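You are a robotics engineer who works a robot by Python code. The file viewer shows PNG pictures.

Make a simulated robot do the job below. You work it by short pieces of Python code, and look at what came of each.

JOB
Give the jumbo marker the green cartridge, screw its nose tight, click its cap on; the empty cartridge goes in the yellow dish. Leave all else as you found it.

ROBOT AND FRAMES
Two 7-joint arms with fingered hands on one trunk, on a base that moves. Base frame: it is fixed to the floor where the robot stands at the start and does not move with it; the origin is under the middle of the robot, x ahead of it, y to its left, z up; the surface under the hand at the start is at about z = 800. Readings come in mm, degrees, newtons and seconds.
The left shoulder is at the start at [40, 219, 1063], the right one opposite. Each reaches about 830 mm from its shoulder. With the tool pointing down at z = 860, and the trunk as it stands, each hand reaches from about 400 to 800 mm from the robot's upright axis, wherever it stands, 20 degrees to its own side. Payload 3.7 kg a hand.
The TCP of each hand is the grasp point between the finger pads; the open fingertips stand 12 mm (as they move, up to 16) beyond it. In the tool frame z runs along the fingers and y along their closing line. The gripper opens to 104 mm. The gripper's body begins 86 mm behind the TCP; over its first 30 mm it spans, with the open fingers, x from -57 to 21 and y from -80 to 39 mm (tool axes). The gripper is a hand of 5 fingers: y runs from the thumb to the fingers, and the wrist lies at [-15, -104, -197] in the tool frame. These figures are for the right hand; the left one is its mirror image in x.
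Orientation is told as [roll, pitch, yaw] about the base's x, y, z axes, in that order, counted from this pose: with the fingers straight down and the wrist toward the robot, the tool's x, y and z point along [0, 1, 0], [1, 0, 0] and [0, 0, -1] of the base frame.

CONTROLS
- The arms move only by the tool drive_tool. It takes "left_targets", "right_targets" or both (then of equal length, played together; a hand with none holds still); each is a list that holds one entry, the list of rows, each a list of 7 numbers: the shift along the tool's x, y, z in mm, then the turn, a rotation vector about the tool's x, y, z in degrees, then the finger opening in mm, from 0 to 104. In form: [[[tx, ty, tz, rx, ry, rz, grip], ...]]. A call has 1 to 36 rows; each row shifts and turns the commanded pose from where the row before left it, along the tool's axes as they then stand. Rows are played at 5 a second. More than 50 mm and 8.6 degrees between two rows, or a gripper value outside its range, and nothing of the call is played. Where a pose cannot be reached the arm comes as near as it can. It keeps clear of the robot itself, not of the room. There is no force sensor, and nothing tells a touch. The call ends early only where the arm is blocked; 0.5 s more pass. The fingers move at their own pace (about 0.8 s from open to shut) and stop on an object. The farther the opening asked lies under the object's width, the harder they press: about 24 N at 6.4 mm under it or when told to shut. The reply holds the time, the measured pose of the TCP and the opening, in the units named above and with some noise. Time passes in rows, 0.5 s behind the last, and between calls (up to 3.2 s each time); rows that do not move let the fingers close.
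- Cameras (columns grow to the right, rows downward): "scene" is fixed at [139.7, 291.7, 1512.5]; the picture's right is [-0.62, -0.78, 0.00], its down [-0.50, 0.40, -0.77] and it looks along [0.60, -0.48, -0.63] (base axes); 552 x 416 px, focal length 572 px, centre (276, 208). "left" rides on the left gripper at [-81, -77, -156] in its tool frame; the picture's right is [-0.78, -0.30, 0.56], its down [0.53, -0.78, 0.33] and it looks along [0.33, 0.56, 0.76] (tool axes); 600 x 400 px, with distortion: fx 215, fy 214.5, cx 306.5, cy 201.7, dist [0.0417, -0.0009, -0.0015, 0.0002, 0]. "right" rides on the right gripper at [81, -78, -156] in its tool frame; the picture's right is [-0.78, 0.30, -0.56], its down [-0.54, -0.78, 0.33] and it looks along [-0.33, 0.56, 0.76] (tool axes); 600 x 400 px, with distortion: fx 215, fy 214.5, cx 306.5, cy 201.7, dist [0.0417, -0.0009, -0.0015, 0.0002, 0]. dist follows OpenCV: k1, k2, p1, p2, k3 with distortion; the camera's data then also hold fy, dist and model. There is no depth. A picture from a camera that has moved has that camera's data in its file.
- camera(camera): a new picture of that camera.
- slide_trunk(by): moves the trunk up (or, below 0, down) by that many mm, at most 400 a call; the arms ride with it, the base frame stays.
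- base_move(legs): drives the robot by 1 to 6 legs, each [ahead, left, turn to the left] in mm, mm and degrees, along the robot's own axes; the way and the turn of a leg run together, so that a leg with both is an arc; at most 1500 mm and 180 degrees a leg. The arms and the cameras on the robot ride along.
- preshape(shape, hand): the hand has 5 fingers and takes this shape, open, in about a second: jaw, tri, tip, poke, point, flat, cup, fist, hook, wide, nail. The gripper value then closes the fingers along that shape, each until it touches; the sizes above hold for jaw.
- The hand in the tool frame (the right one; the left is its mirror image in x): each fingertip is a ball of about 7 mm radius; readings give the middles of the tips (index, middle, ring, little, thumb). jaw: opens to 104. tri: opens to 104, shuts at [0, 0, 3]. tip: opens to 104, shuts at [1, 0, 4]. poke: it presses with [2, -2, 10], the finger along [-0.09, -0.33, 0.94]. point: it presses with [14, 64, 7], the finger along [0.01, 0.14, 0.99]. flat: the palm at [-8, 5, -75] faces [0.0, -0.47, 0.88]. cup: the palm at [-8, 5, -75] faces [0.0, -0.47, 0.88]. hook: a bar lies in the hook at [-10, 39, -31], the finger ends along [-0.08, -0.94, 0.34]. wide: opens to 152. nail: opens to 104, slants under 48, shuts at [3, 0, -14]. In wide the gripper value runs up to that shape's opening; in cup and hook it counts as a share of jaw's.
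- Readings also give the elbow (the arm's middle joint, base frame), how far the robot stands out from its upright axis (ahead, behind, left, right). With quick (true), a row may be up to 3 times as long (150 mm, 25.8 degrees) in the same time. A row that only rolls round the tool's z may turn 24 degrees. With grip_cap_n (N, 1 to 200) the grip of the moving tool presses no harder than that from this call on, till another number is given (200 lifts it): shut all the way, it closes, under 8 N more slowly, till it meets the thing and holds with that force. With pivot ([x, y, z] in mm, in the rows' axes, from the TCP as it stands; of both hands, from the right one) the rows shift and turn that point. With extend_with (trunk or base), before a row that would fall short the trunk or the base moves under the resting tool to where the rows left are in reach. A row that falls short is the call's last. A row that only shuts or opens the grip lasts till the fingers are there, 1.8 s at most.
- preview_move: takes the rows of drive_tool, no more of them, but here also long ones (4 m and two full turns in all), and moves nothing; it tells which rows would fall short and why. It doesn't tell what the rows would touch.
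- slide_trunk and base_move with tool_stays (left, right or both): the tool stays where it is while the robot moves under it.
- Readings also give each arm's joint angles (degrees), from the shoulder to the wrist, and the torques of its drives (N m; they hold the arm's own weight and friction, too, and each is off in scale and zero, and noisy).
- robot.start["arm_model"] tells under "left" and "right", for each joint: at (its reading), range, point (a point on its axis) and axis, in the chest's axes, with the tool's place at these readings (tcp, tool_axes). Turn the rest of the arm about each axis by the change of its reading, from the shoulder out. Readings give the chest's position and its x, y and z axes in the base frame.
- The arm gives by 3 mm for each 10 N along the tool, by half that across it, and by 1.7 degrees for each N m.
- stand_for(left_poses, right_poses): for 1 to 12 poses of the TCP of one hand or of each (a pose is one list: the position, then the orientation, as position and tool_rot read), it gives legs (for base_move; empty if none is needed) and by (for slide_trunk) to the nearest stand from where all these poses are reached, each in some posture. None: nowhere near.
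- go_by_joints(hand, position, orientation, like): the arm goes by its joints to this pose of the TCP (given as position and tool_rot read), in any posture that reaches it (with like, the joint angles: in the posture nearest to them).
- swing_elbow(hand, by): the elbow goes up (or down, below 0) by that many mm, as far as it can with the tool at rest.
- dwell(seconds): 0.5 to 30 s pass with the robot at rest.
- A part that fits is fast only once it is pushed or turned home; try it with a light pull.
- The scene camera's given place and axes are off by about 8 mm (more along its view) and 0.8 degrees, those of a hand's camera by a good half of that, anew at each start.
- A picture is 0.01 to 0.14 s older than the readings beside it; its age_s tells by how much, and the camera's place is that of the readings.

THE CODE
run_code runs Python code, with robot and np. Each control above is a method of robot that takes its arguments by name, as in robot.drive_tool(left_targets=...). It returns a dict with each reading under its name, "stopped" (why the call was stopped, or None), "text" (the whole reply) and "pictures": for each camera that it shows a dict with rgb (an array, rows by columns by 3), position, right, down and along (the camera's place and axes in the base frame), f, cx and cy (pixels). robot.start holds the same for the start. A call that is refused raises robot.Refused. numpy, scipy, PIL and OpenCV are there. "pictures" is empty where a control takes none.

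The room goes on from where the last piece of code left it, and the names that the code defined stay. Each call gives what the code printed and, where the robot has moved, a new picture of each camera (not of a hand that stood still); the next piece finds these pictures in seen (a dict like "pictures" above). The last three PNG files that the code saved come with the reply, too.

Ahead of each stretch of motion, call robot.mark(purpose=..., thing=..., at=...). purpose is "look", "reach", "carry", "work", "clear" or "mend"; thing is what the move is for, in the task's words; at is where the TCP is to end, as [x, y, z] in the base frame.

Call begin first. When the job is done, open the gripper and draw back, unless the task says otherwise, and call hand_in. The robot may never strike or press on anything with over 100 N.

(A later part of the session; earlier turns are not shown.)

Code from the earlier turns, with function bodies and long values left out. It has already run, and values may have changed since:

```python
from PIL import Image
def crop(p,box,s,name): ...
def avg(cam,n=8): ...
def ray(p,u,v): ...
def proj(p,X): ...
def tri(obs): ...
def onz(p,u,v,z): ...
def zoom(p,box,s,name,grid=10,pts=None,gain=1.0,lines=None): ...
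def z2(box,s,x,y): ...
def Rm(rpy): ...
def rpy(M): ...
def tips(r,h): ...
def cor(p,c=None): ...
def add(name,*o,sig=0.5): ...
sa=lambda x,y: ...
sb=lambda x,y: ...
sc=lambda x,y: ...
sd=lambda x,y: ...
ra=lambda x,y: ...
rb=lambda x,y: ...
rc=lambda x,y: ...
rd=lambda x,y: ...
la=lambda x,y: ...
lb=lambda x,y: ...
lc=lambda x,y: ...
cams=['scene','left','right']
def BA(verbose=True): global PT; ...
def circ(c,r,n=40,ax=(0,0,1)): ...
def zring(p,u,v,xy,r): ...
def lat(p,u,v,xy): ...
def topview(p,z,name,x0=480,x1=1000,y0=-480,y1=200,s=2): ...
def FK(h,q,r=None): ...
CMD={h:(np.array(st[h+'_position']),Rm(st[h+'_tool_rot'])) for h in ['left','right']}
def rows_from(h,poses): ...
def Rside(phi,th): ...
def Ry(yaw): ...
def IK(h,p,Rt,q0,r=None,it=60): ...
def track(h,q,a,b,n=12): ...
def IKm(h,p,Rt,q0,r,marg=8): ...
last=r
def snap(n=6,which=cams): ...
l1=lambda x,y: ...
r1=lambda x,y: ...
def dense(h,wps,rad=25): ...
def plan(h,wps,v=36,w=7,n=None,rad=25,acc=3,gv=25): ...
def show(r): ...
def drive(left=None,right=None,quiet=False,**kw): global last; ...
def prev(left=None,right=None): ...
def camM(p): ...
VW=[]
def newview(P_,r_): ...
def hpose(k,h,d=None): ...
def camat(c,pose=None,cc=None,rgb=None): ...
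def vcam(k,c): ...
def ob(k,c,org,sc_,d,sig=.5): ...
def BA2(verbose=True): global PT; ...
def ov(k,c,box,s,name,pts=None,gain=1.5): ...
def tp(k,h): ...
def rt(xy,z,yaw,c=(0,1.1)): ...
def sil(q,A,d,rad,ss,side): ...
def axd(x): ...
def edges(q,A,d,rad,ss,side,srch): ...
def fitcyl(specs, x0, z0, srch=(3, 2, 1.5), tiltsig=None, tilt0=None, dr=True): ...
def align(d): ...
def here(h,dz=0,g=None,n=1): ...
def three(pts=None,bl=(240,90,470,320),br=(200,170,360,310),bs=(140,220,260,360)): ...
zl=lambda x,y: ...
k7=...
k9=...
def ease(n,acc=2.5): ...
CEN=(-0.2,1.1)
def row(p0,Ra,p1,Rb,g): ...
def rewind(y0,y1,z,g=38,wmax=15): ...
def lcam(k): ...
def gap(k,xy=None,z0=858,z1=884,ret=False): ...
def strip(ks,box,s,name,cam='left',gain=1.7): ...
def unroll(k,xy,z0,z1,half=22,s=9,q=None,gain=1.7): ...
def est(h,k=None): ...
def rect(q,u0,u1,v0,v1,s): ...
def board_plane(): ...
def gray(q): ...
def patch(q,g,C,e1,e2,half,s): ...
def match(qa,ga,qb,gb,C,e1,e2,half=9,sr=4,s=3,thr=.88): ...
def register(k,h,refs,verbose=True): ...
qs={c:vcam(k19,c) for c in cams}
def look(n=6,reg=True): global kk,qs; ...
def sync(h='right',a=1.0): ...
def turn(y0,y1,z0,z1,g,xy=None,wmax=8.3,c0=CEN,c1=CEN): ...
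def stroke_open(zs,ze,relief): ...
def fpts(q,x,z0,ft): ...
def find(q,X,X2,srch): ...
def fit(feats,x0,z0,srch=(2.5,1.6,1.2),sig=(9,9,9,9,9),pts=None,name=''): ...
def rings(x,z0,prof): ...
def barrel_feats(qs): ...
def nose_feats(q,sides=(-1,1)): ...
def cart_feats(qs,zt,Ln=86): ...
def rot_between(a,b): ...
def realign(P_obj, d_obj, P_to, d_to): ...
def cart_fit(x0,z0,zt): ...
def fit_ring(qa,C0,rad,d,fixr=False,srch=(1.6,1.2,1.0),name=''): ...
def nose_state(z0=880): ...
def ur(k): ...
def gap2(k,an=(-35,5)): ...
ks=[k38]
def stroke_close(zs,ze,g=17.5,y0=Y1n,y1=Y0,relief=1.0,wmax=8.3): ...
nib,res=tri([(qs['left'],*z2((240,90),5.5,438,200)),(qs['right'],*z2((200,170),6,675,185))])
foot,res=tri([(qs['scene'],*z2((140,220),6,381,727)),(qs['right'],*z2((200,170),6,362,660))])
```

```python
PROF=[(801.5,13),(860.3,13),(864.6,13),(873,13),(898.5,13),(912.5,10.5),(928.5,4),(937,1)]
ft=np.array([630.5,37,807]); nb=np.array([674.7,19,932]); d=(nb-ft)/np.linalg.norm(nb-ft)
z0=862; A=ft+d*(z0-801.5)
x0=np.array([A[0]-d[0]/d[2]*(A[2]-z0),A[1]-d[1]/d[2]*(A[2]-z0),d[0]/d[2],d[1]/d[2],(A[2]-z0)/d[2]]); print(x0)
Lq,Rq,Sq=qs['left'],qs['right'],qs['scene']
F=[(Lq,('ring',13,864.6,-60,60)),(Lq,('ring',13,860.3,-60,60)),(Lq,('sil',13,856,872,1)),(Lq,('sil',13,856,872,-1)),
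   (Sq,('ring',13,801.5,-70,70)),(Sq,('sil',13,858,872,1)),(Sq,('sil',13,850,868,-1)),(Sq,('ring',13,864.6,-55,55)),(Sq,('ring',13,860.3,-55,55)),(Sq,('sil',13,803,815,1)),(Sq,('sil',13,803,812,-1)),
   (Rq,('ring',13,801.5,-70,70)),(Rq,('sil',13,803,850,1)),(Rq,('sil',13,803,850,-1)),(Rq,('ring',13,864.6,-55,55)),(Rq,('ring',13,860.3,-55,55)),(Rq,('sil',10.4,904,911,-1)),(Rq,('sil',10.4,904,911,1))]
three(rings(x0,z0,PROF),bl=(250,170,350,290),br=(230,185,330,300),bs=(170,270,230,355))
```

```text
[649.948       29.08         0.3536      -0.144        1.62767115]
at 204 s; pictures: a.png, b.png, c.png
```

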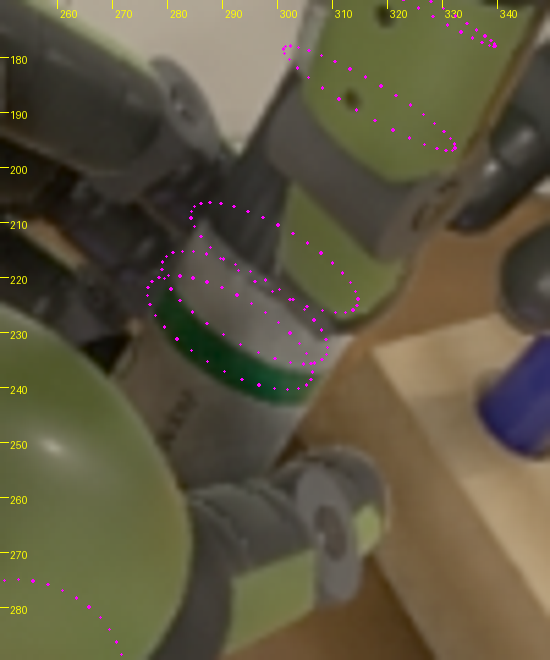

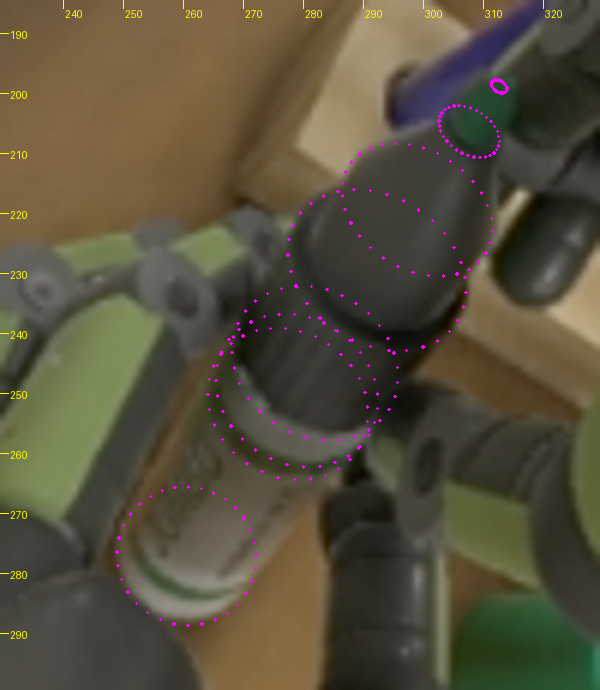

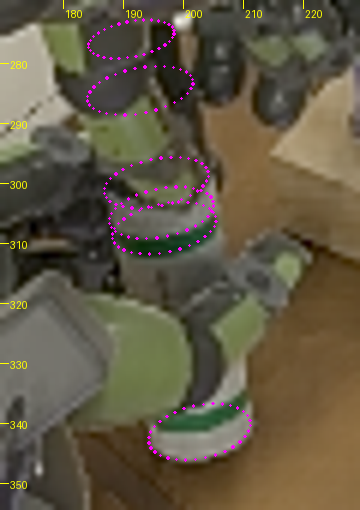

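```python
xm=fit(F,x0,z0,srch=(2.5,1.6,1.2,1.0),name='lean')
dm=axd(xm); Am=np.array([xm[0],xm[1],z0])+dm*xm[4]
print('dir',dm.round(3),'lean',np.degrees(np.arccos(dm[2])),'az',np.degrees(np.arctan2(dm[1],dm[0])))
for z in (801.5,820,835,850,873,886,896,912,937): print(z,(Am+dm*(z-z0)).round(1))
def dist_axis(P,A,d):
    v=P-A; s=v@d; r=v-np.outer(s,d); return s+z0,np.linalg.norm(r,axis=1),np.degrees(np.arctan2(r[:,1],r[:,0]))
print('L',[x.round(1) for x in dist_axis(tp(kk,'left'),Am,dm)]); print('R',[x.round(1) for x in dist_axis(tp(kk,'right'),Am,dm)])
pts=np.vstack([rings(xm,z0,PROF),tp(kk,'left'),tp(kk,'right')])
ov(kk,'left',(240,160,360,300),9,'a.png',pts); ov(kk,'right',(220,180,340,310),9,'b.png',pts); ov(kk,'scene',(160,260,240,360),11,'c.png',pts)
```

```text
lean at z 862 [650.55  27.61] tilt [19.69 -8.41] dz 0.09 
     [('l', 'r', 864.6, 0.36), ('l', 'r', 860.3, -0.99), ('l', 's', 856, 0.01), ('l', 's', 856, -1.02), ('s', 'r', 801.5, 0.08), ('s', 's', 858, 0.01), ('s', 's', 850, 0.28), ('s', 'r', 864.6, 0.28), ('s', 'r', 860.3, -0.29), ('s', 's', 803, -0.01), ('s', 's', 803, 0.13), ('r', 'r', 801.5, 0.06), ('r', 's', 803, -0.17), ('r', 's', 803, 0.23), ('r', 'r', 864.6, 0.2), ('r', 'r', 860.3, -0.47), ('r', 's', 904, 0.16), ('r', 's', 904, 0.01)]
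dir [ 0.322 -0.137  0.937] lean 20.48718131139711 az -23.132460644165928
801.5 [631.1  35.9 805.4]
820 [637.1  33.4 822.7]
835 [641.9  31.3 836.8]
850 [646.7  29.2 850.8]
873 [654.1  26.1 872.4]
886 [658.3  24.3 884.6]
896 [661.5  22.9 893.9]
912 [666.7  20.7 908.9]
937 [674.7  17.3 932.3]
L [array([859.6, 845.3, 830.9, 818.6, 844.6]), array([24.5, 27.2, 24.5, 23.4, 26.4]), array([ -59.5,  -37. ,  -15.8,   20.1, -113.1])]
R [array([893.6, 889.4, 935.7, 939.3, 883. ]), array([19.4, 31.2, 56.8, 68.6, 22.1]), array([ -88.8, -118.2, -172.9, -171.1,  157.5])]
at 204 s; pictures: a.png, b.png, c.png
```

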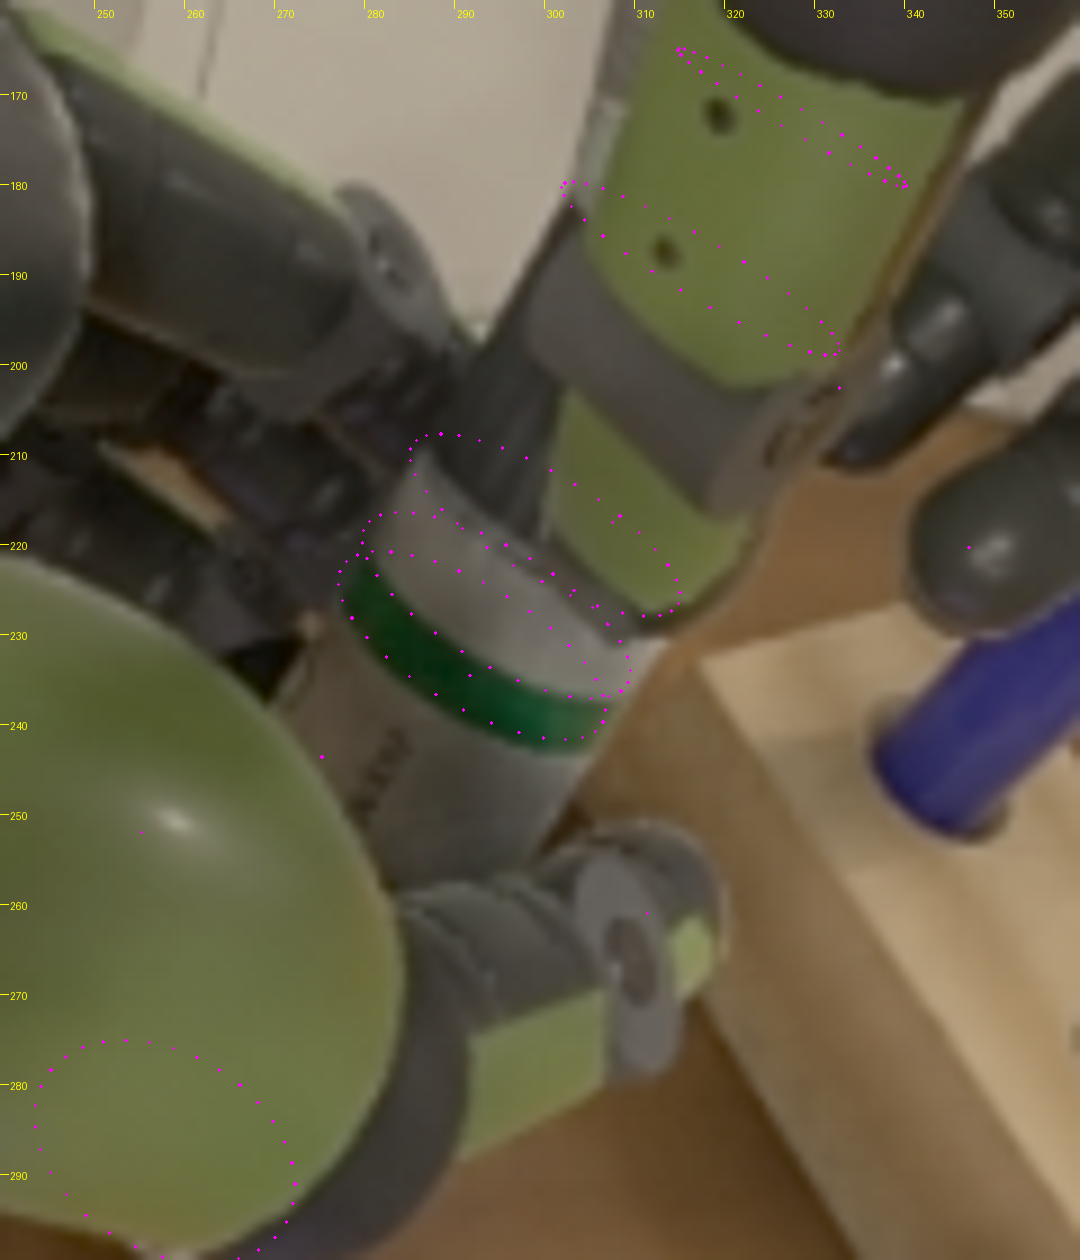

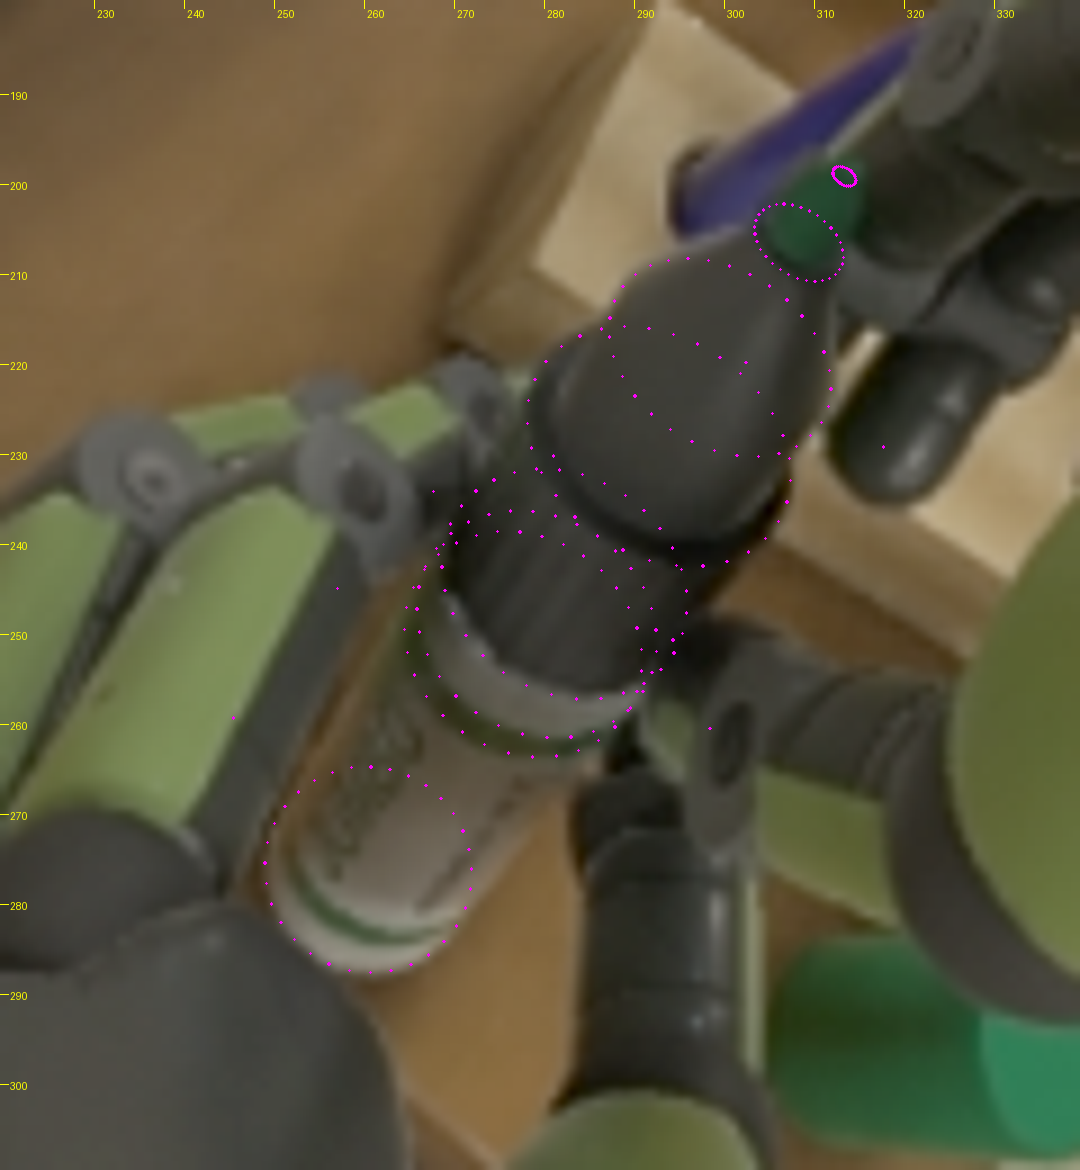

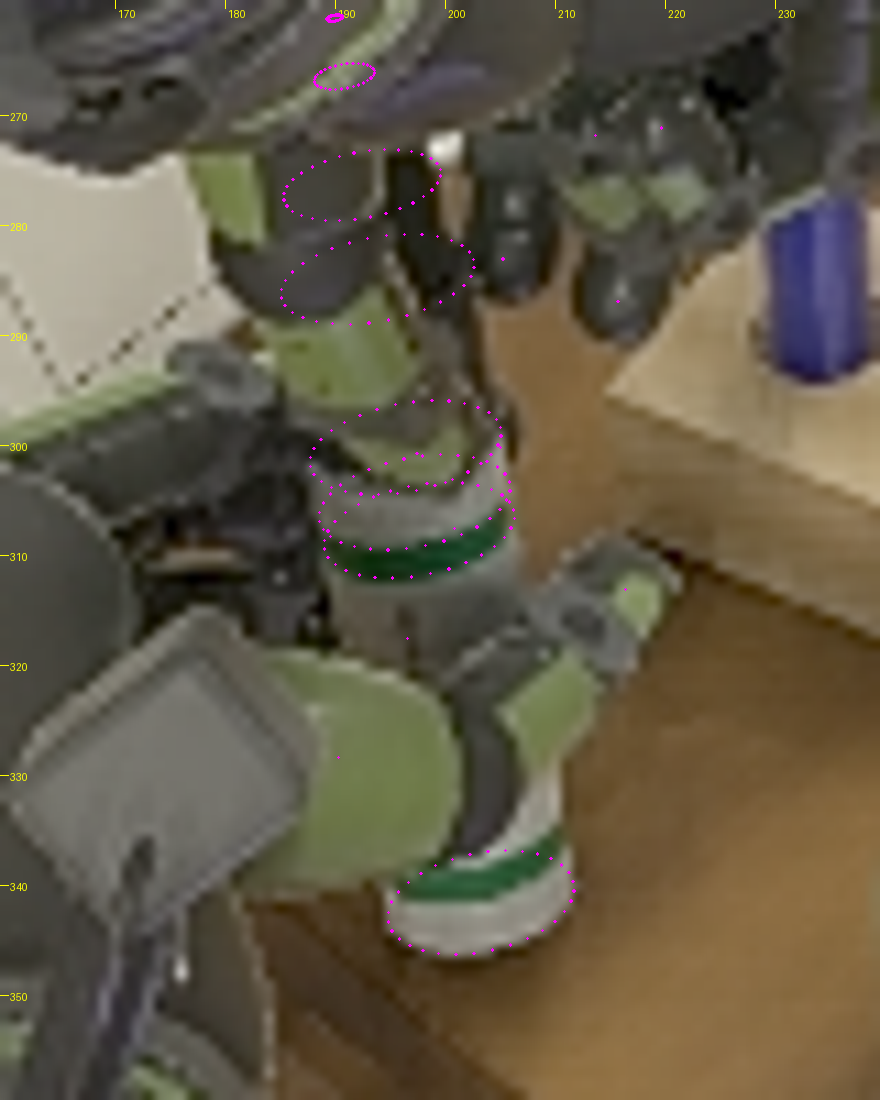

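```python
print(ks)
for k in ks[-9:]:
    if k>=43: continue
    q_={c:vcam(k,c) for c in cams}
    x=fit(barrel_feats(q_),(649,15),862,name=str(k))
    p,Rr=hpose(k,'left'); d=axd(x); A=np.array([x[0],x[1],862])+d*x[4]
    a=Rr.T@(A-p); dl=Rr.T@d
    print('   in left tool: at x=0',(a-dl*a[0]/dl[0]).round(1),'dir',dl.round(2),'Lw',VW[k]['r']['left_width'],'Rw',VW[k]['r']['right_width'],'Rp',hpose(k,'right')[0].round(1),'Lp',p.round(1))
p,Rr=hpose(kk,'left');a=Rr.T@(Am-p); dl=Rr.T@dm;print('now',(a-dl*a[0]/dl[0]).round(1),dl.round(2))
ims=[]
for k in ks[-8:]:
    ims.append(np.array(Image.fromarray(VW[k]['P']['left']['rgb']).crop((265,150,385,290)).resize((360,420),Image.BICUBIC)))
im=np.vstack([np.hstack(ims[:4]),np.hstack(ims[4:])]); Image.fromarray(np.clip(255*(im/255.)**(1/1.5),0,255).astype(np.uint8)).save('a.png')
```

```text
[38, 39, 40, 41, 42, 43]
38 at z 862 [646.1   16.13] tilt [-1.17  0.1 ] dz 2.18 
     [('l', 'r', 864.6, 0.15), ('l', 'r', 860.3, -0.77), ('l', 's', 858, 0.14), ('l', 's', 866, -0.6), ('s', 'r', 801.5, 0.0), ('s', 's', 858, 0.13), ('s', 's', 850, 0.12), ('s', 'r', 864.6, 0.39), ('s', 'r', 860.3, -0.08)]
   in left tool: at x=0 [ 0.  -1.7 -5.4] dir [-0.91  0.05 -0.41] Lw 18.7 Rw 20.3 Rp [647.6  16.8 895.4] Lp [649.   11.6 848. ]
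39 at z 862 [645.64  15.78] tilt [-1.58 -1.25] dz 2.56 
     [('l', 'r', 864.6, 0.15), ('l', 'r', 860.3, -0.77), ('l', 's', 858, -0.01), ('l', 's', 866, 0.18), ('s', 'r', 801.5, -0.02), ('s', 's', 858, -0.03), ('s', 's', 850, 0.09), ('s', 'r', 864.6, 0.45), ('s', 'r', 860.3, -0.1)]
   in left tool: at x=0 [ 0.  -2.2 -5.8] dir [-0.92  0.04 -0.39] Lw 19.4 Rw 21.3 Rp [646.6  15.4 894.6] Lp [649.2  11.2 848.1]
40 at z 862 [646.42  15.53] tilt [-0.45 -2.58] dz 2.09 
     [('l', 'r', 864.6, 0.15), ('l', 'r', 860.3, -0.81), ('l', 's', 858, 0.46), ('l', 's', 866, -0.27), ('s', 'r', 801.5, 0.05), ('s', 's', 858, -0.07), ('s', 's', 850, 0.28), ('s', 'r', 864.6, 0.25), ('s', 'r', 860.3, -0.04)]
   in left tool: at x=0 [-0.  -1.5 -6. ] dir [-0.93  0.06 -0.36] Lw 19.6 Rw 21.8 Rp [646.2  15.  894.8] Lp [649.1  10.9 848. ]
41 at z 862 [646.21  14.96] tilt [-0.66 -3.43] dz 1.91 
     [('l', 'r', 864.6, 0.16), ('l', 'r', 860.3, -0.76), ('l', 's', 858, -0.11), ('l', 's', 866, 0.01), ('s', 'r', 801.5, 0.05), ('s', 's', 858, 0.1), ('s', 's', 850, 0.14), ('s', 'r', 864.6, 0.26), ('s', 'r', 860.3, -0.04)]
   in left tool: at x=0 [ 0.  -1.5 -6.2] dir [-0.94  0.05 -0.35] Lw 19.6 Rw 21.8 Rp [646.1  15.1 894.4] Lp [648.9  10.3 848.3]
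42 at z 862 [647.    17.39] tilt [ 0.46 -0.79] dz 2.65 
     [('l', 'r', 864.6, 0.12), ('l', 'r', 860.3, -0.75), ('l', 's', 858, 0.59), ('l', 's', 866, -0.6), ('s', 'r', 801.5, 0.02), ('s', 's', 858, 0.21), ('s', 's', 850, 0.1), ('s', 'r', 864.6, 0.37), ('s', 'r', 860.3, -0.07)]
   in left tool: at x=0 [ 0.  -1.  -7.2] dir [-0.92  0.08 -0.39] Lw 19.2 Rw 20.1 Rp [646.9  15.5 894.3] Lp [649.2  11.3 847.9]
now [  0.    2.4 -18.2] [-0.91  0.36 -0.2 ]
Traceback (most recent call last):
  File "code76", line 13, in <module>
    im=np.vstack([np.hstack(ims[:4]),np.hstack(ims[4:])]); Image.fromarray(np.clip(255*(im/255.)**(1/1.5),0,255).astype(np.uint8)).save('a.png')
ValueError: all the input array dimensions except for the concatenation axis must match exactly, but along dimension 1, the array at index 0 has size 1440 and the array at index 1 has size 720
at 204 s; pictures: none, as the robot has not moved
```

```python
def crop(k,c,box,s,gain=2.0):
    a=np.clip(255*(VW[k]['P'][c]['rgb']/255.)**(1/gain),0,255).astype(np.uint8)
    return np.array(Image.fromarray(a).crop(box).resize(((box[2]-box[0])*s,(box[3]-box[1])*s),Image.BICUBIC))
ims=[crop(k,'left',(270,165,350,265),7) for k in (k7,k9,42,44)]
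Image.fromarray(np.vstack([np.hstack(ims[:2]),np.hstack(ims[2:])])).save('a.png')
Image.fromarray(crop(44,'right',(255,190,325,275),14,2.2)).save('b.png')
```

```text
at 204 s; pictures: a.png, b.png
```

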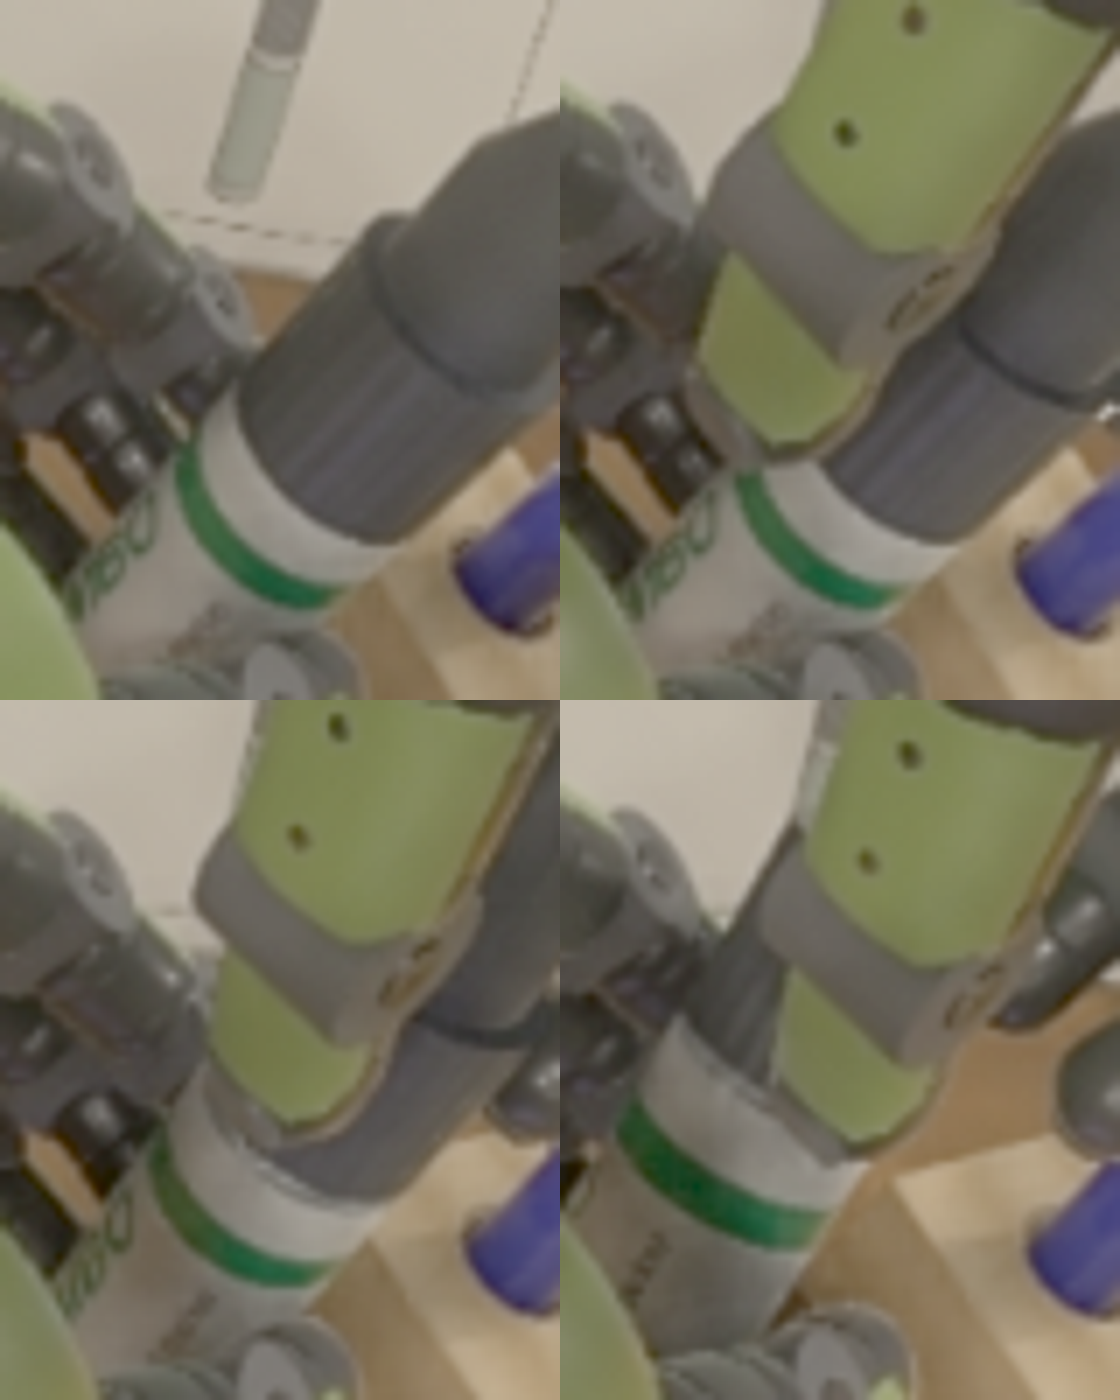

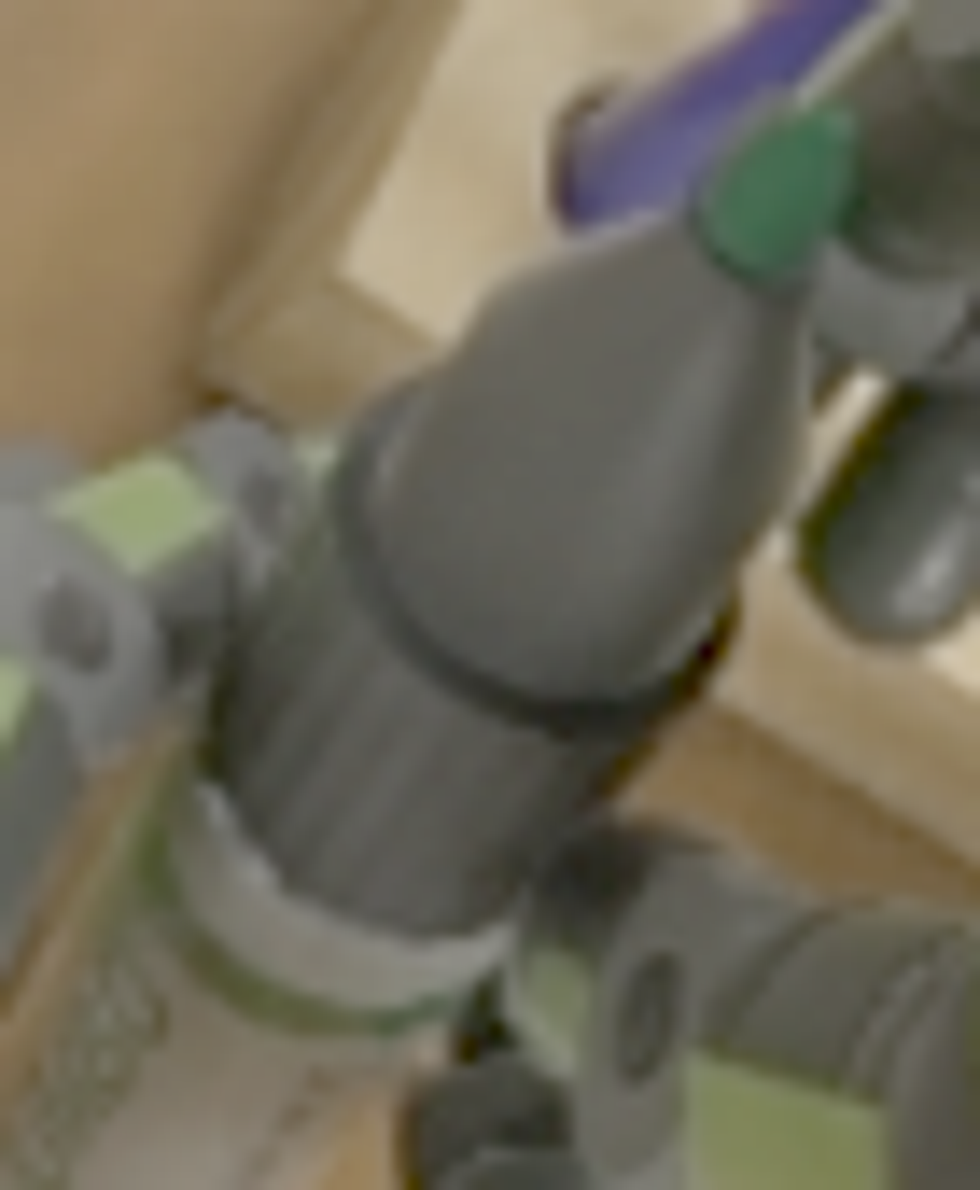

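```python
sync('right'); sync('left')
print([ (j['range'],j['at']) for j in robot.start['arm_model']['left']['joints']] if 'joints' in robot.start['arm_model']['left'] else robot.start['arm_model']['left'])
Qm=rot_between(np.array([0,0,1.]),dm)
Rg=Qm@Ry(-66); pg=Am+dm*(895-z0)-Rg@np.array([CEN[0],CEN[1],0]); print(pg,rpy(Rg))
P1=plan('right',[(pg,Rg,46)],v=10,w=6,gv=30)
for p,R_,g in P1: print(p.round(1),rpy(R_).round(1),round(g,1))
print(prev(right=P1))
for th in (8,12):
    RLn=Rside(-80,th); pl=np.array([652.3,17.2,855])-RLn[:,2]*1.5
    print(th,prev(left=plan('left',[(pl,RLn,44)])))
```

```text
sync right [646.6  14.5 892.6] was off by [-2.1 -1.2 -1.2]
sync left [649.3  11.8 848.2] was off by [0.1 1.9 0.5]
{'at': [74.03, 48.5, -46.31, 122.09, 61.67, -105.48, 56.57], 'range': [[-66.0, 170.0], [-23.0, 147.0], [-147.0, 147.0], [2.0, 144.0], [-164.0, 164.0], [-115.0, 115.0], [-172.0, 172.0]], 'point': [[38.0, 150.4, 0.7], [38.0, 218.9, 0.7], [98.6, 290.1, -16.5], [254.4, 446.9, -46.4], [297.3, 379.1, 6.0], [349.6, 219.1, 112.3], [382.8, 219.1, 68.4]], 'axis': [[0.0, -1.0, -0.0002], [0.2734, -0.0002, 0.9619], [-0.6374, -0.749, 0.181], [0.2999, -0.4575, -0.8371], [-0.2627, 0.8039, -0.5335], [-0.6649, -0.5515, -0.5036], [-0.6037, -0.0002, 0.7972]], 'slides': [False, False, False, False, False, False, False], 'tcp': [454.5, 204.1, -84.7], 'tool_axes': [[-0.0007, 1.0, -0.0003], [1.0, 0.0007, 0.0023], [0.0023, -0.0003, -1.0]]}
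[660.97513678  24.13022516 893.23261377] [-14.26155986  14.8638696  -67.86983578]
[647.5  15.1 892.7] [ -0.8   0.9 -66. ] 19.2
[649.4  16.4 892.8] [ -2.7   3.  -66.1] 23.1
[652.5  18.4 892.9] [ -5.7   6.1 -66.3] 29.2
[655.8  20.6 893. ] [ -9.    9.5 -66.7] 35.6
[658.6  22.5 893.1] [-11.8  12.4 -67.3] 41.3
[660.3  23.7 893.2] [-13.6  14.2 -67.7] 44.7
[661.   24.1 893.2] [-14.3  14.9 -67.9] 46.0
every row is in reach
True
every row is in reach
8 True
every row is in reach
12 True
at 204 s; pictures: scene
```

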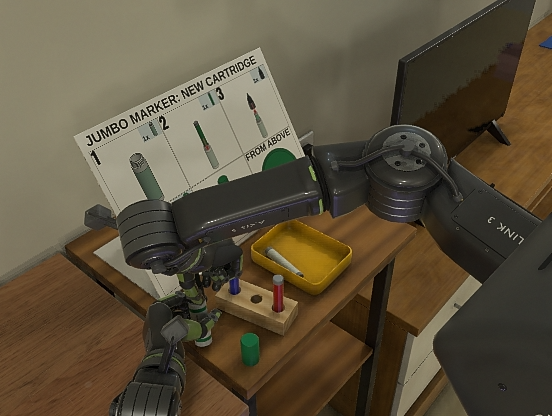

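```python
gs=[23,30,37,43,46,46,46]
P1=[(p,R_,float(g)) for (p,R_,_),g in zip(P1,gs)]
robot.mark(purpose="mend",thing="marker",at=[float(x) for x in pg])
r=drive(right=P1); look()
Lq,Rq,Sq=qs['left'],qs['right'],qs['scene']
pts=np.vstack([rings(xm,z0,PROF),tp(kk,'left'),tp(kk,'right')])
ov(kk,'left',(240,140,380,300),7,'a.png',pts); ov(kk,'right',(220,180,360,320),7,'b.png',pts); ov(kk,'scene',(150,250,250,360),9,'c.png',pts)
```

```text
left [650.4, 13.0, 847.8] [-66.3, -4.1, 9.4] w 16.8 | err [ 1.1  1.2 -0.4] [-0.1  0.2 -0.2]
   tips [[-6.7, 14.8, 4.0], [11.2, 15.8, 4.9], [27.1, 15.7, 0.3], [42.6, 17.9, -11.3], [0.8, -16.5, 2.9]] 
   q [30.0, 21.5, -38.4, 104.0, 30.5, -38.9, 78.3] elbow [306.7, 364.4, 810.9] tq [11.87, -0.29, 4.19, 5.28, 0.03, 1.2, -0.14]
right [660.7, 22.4, 893.3] [-14.5, 14.9, -68.1] w 44.5 | err [-0.3 -1.7  0.1] [-0.1  0.2 -0.2]
   tips [[8.5, 30.3, 3.7], [-8.7, 29.5, 4.3], [-25.4, -7.2, -55.8], [-36.0, -7.7, -62.4], [-0.9, -30.1, 3.1]] 
   q [98.9, -8.8, -100.8, 36.6, -92.0, 109.2, -76.5] elbow [450.1, -113.6, 1104.4] tq [18.67, 2.25, 2.64, -0.96, -0.43, 0.23, -0.07]
t 205.4 chest [104.5, 41.5, 1062.0] stopped: None
reg 45 left 77 d [-0.75 -1.09 -0.73 -0.02  0.04  0.12] tcp [649.1  11.8 848.2] med res 0.24
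reg 45 right 53 d [-0.03  0.07 -0.48  0.02 -0.02  0.03] tcp [660.9  23.9 893.7] med res 0.31
at 205 s; pictures: scene, right, a.png, b.png, c.png
```

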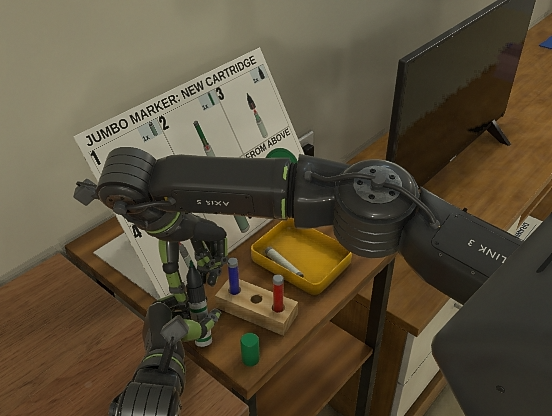

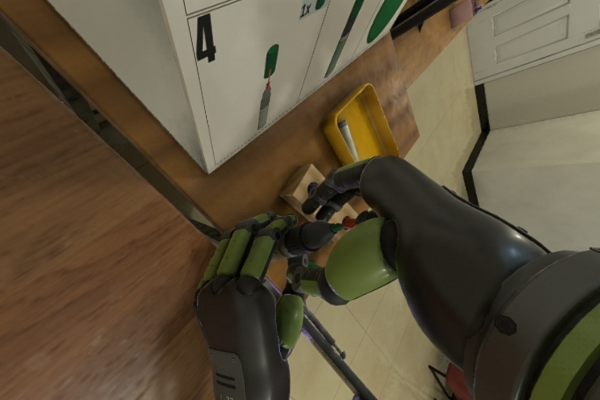

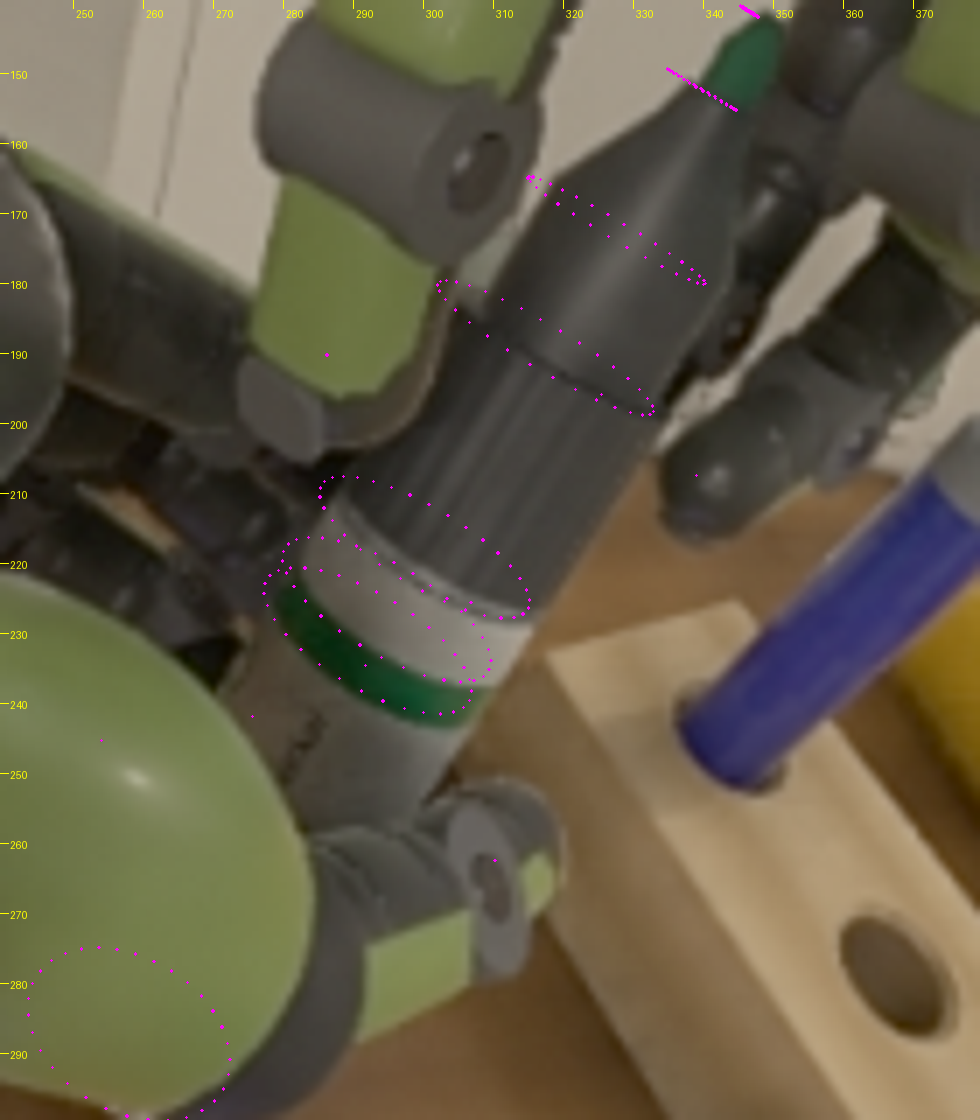

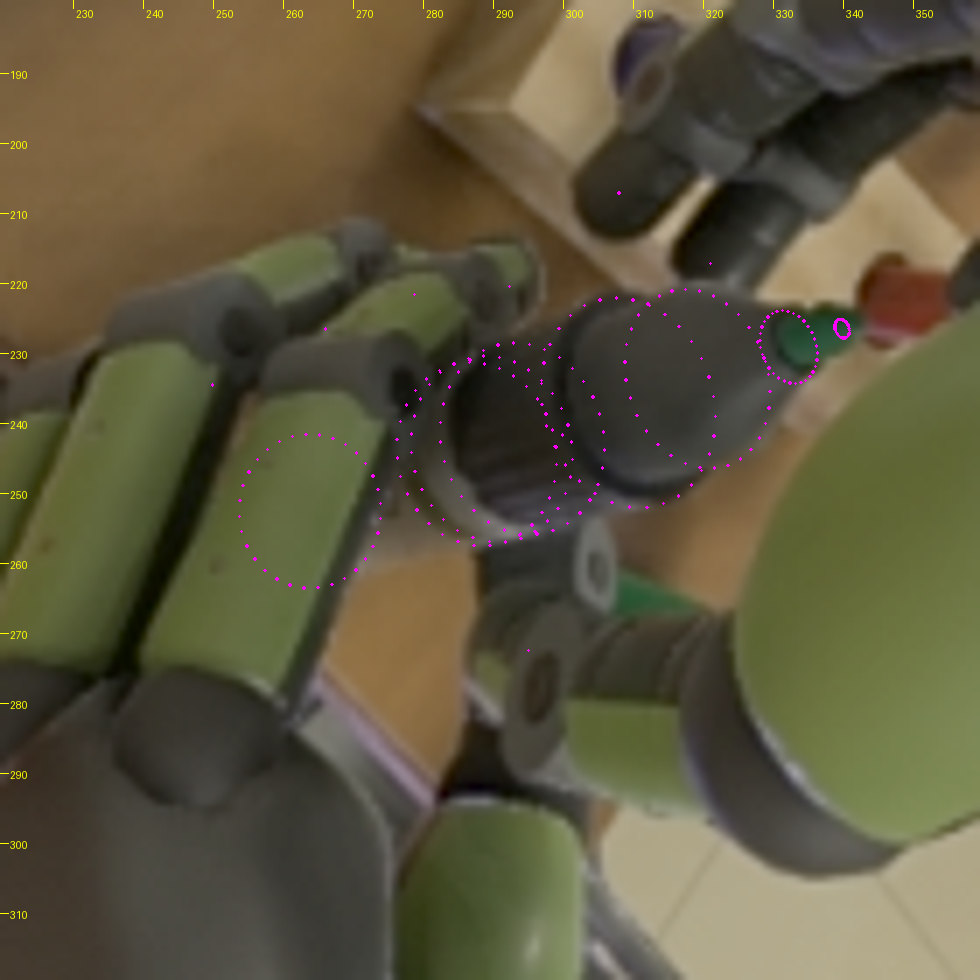

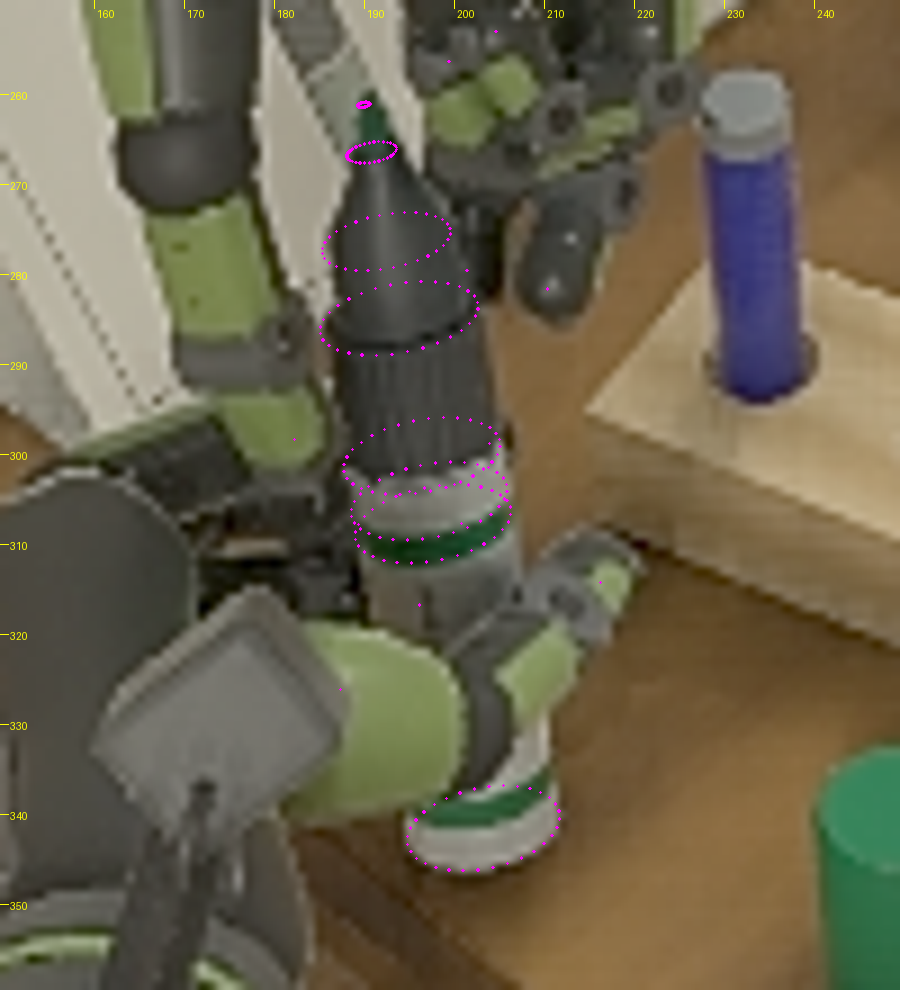

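```python
F=[(Lq,('ring',13,864.6,-60,60)),(Lq,('ring',13,860.3,-60,60)),(Lq,('sil',13,856,872,1)),(Lq,('sil',13,856,872,-1)),(Lq,('sil',10.4,902,911,1)),(Lq,('sil',10.4,902,911,-1)),
   (Sq,('ring',13,801.5,-70,70)),(Sq,('sil',13,858,872,1)),(Sq,('sil',13,850,868,-1)),(Sq,('ring',13,864.6,-55,55)),(Sq,('ring',13,860.3,-55,55)),(Sq,('sil',13,803,815,1)),(Sq,('sil',13,803,812,-1)),
   (Sq,('sil',10.4,902,911,-1)),(Rq,('sil',10.4,904,911,-1)),(Rq,('sil',10.4,904,911,1))]
xm=fit(F,xm,z0,srch=(2.5,1.6,1.2,1.0),name='lean')
dm=axd(xm); Am=np.array([xm[0],xm[1],z0])+dm*xm[4]
p,Rr=hpose(kk,'right'); a=Rr.T@(Am-p); dl=Rr.T@dm; s_=(3.5-a[2])/dl[2]; print('axis in right tool at tips',(a+dl*s_).round(1),dl.round(3),'s',z0+s_)
print('nib',tri([(Lq,*z2((240,140),7,772,17)),(Sq,*z2((150,250),9,370,92)),(Rq,*z2((220,180),7,860,320))]), Am+dm*(937-z0))
print(Am+dm*(801.5-z0))
```

```text
lean at z 862 [649.89  26.51] tilt [19.53 -9.83] dz 0.3 
     [('l', 'r', 864.6, 0.17), ('l', 'r', 860.3, -1.19), ('l', 's', 856, -0.51), ('l', 's', 856, -0.56), ('l', 's', 902, -0.39), ('l', 's', 902, 0.1), ('s', 'r', 801.5, 0.12), ('s', 's', 858, 0.75), ('s', 's', 850, 0.54), ('s', 'r', 864.6, 0.29), ('s', 'r', 860.3, -0.45), ('s', 's', 803, 0.15), ('s', 's', 803, -0.04), ('s', 's', 902, 1.02), ('r', 's', 904, 0.44), ('r', 's', 904, -0.59)]
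axis in right tool at tips [-1.3  2.4  3.5] [-0.015  0.017 -1.   ] s 891.8387832997226
nib (array([674.8,  15.3, 933.3]), [0.7, 0.7, 0.2]) [673.87200871  14.44356375 932.34638207]
[630.71310446  36.16309779 805.75325104]
at 205 s; pictures: none, as the robot has not moved
```

```python
Rg=rot_between(np.array([0,0,1.]),dm)@Ry(-66)
pc=CMD['right'][0]+Rg@np.array([-1.0,1.2,0.5])
robot.mark(purpose="mend",thing="marker",at=[float(x) for x in pc])
r=drive(right=[(pc,Rg,32.),(pc,Rg,17.5)]); look()
Lq,Rq,Sq=qs['left'],qs['right'],qs['scene']
pts=np.vstack([rings(xm,z0,PROF),tp(kk,'left'),tp(kk,'right')])
ov(kk,'left',(240,140,380,300),7,'a.png',pts); ov(kk,'right',(220,180,360,320),7,'b.png',pts); ov(kk,'scene',(150,250,250,360),9,'c.png',pts)
```

```text
left [650.5, 12.9, 847.7] [-66.3, -4.1, 9.5] w 16.8 | err [ 1.2  1.1 -0.5] [-0.1  0.2 -0.1]
   tips [[-6.7, 14.8, 4.0], [11.2, 15.8, 4.9], [27.1, 15.7, 0.3], [42.6, 17.9, -11.3], [0.8, -16.5, 2.9]] 
   q [30.0, 21.5, -38.4, 104.0, 30.5, -38.9, 78.3] elbow [306.7, 364.4, 810.9] tq [11.78, -0.69, 4.34, 5.35, -0.02, 1.15, -0.15]
right [660.1, 20.9, 894.3] [-13.9, 15.7, -67.9] w 21.5 | err [-0.3 -1.8  1.6] [-0.4  0.2  0.1]
   tips [[9.6, 16.6, 3.4], [-9.7, 17.9, 2.6], [-25.1, -7.3, -61.5], [-34.9, -6.8, -66.0], [-1.8, -15.2, 2.2]] 
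   q [99.0, -7.2, -100.2, 39.2, -91.6, 108.5, -75.3] elbow [450.2, -118.9, 1107.3] tq [18.89, 2.43, 2.57, -0.75, -0.45, 0.32, -0.15]
t 206.7 chest [104.6, 41.4, 1062.0] stopped: None
reg 46 left 74 d [-0.78 -1.17 -0.83 -0.07  0.    0.09] tcp [649.2  11.8 848. ] med res 0.34
reg 46 right 51 d [ 0.37  0.2  -0.76  0.04 -0.02  0.04] tcp [660.3  22.2 893.6] med res 0.39
at 207 s; pictures: scene, right, a.png, b.png, c.png
```

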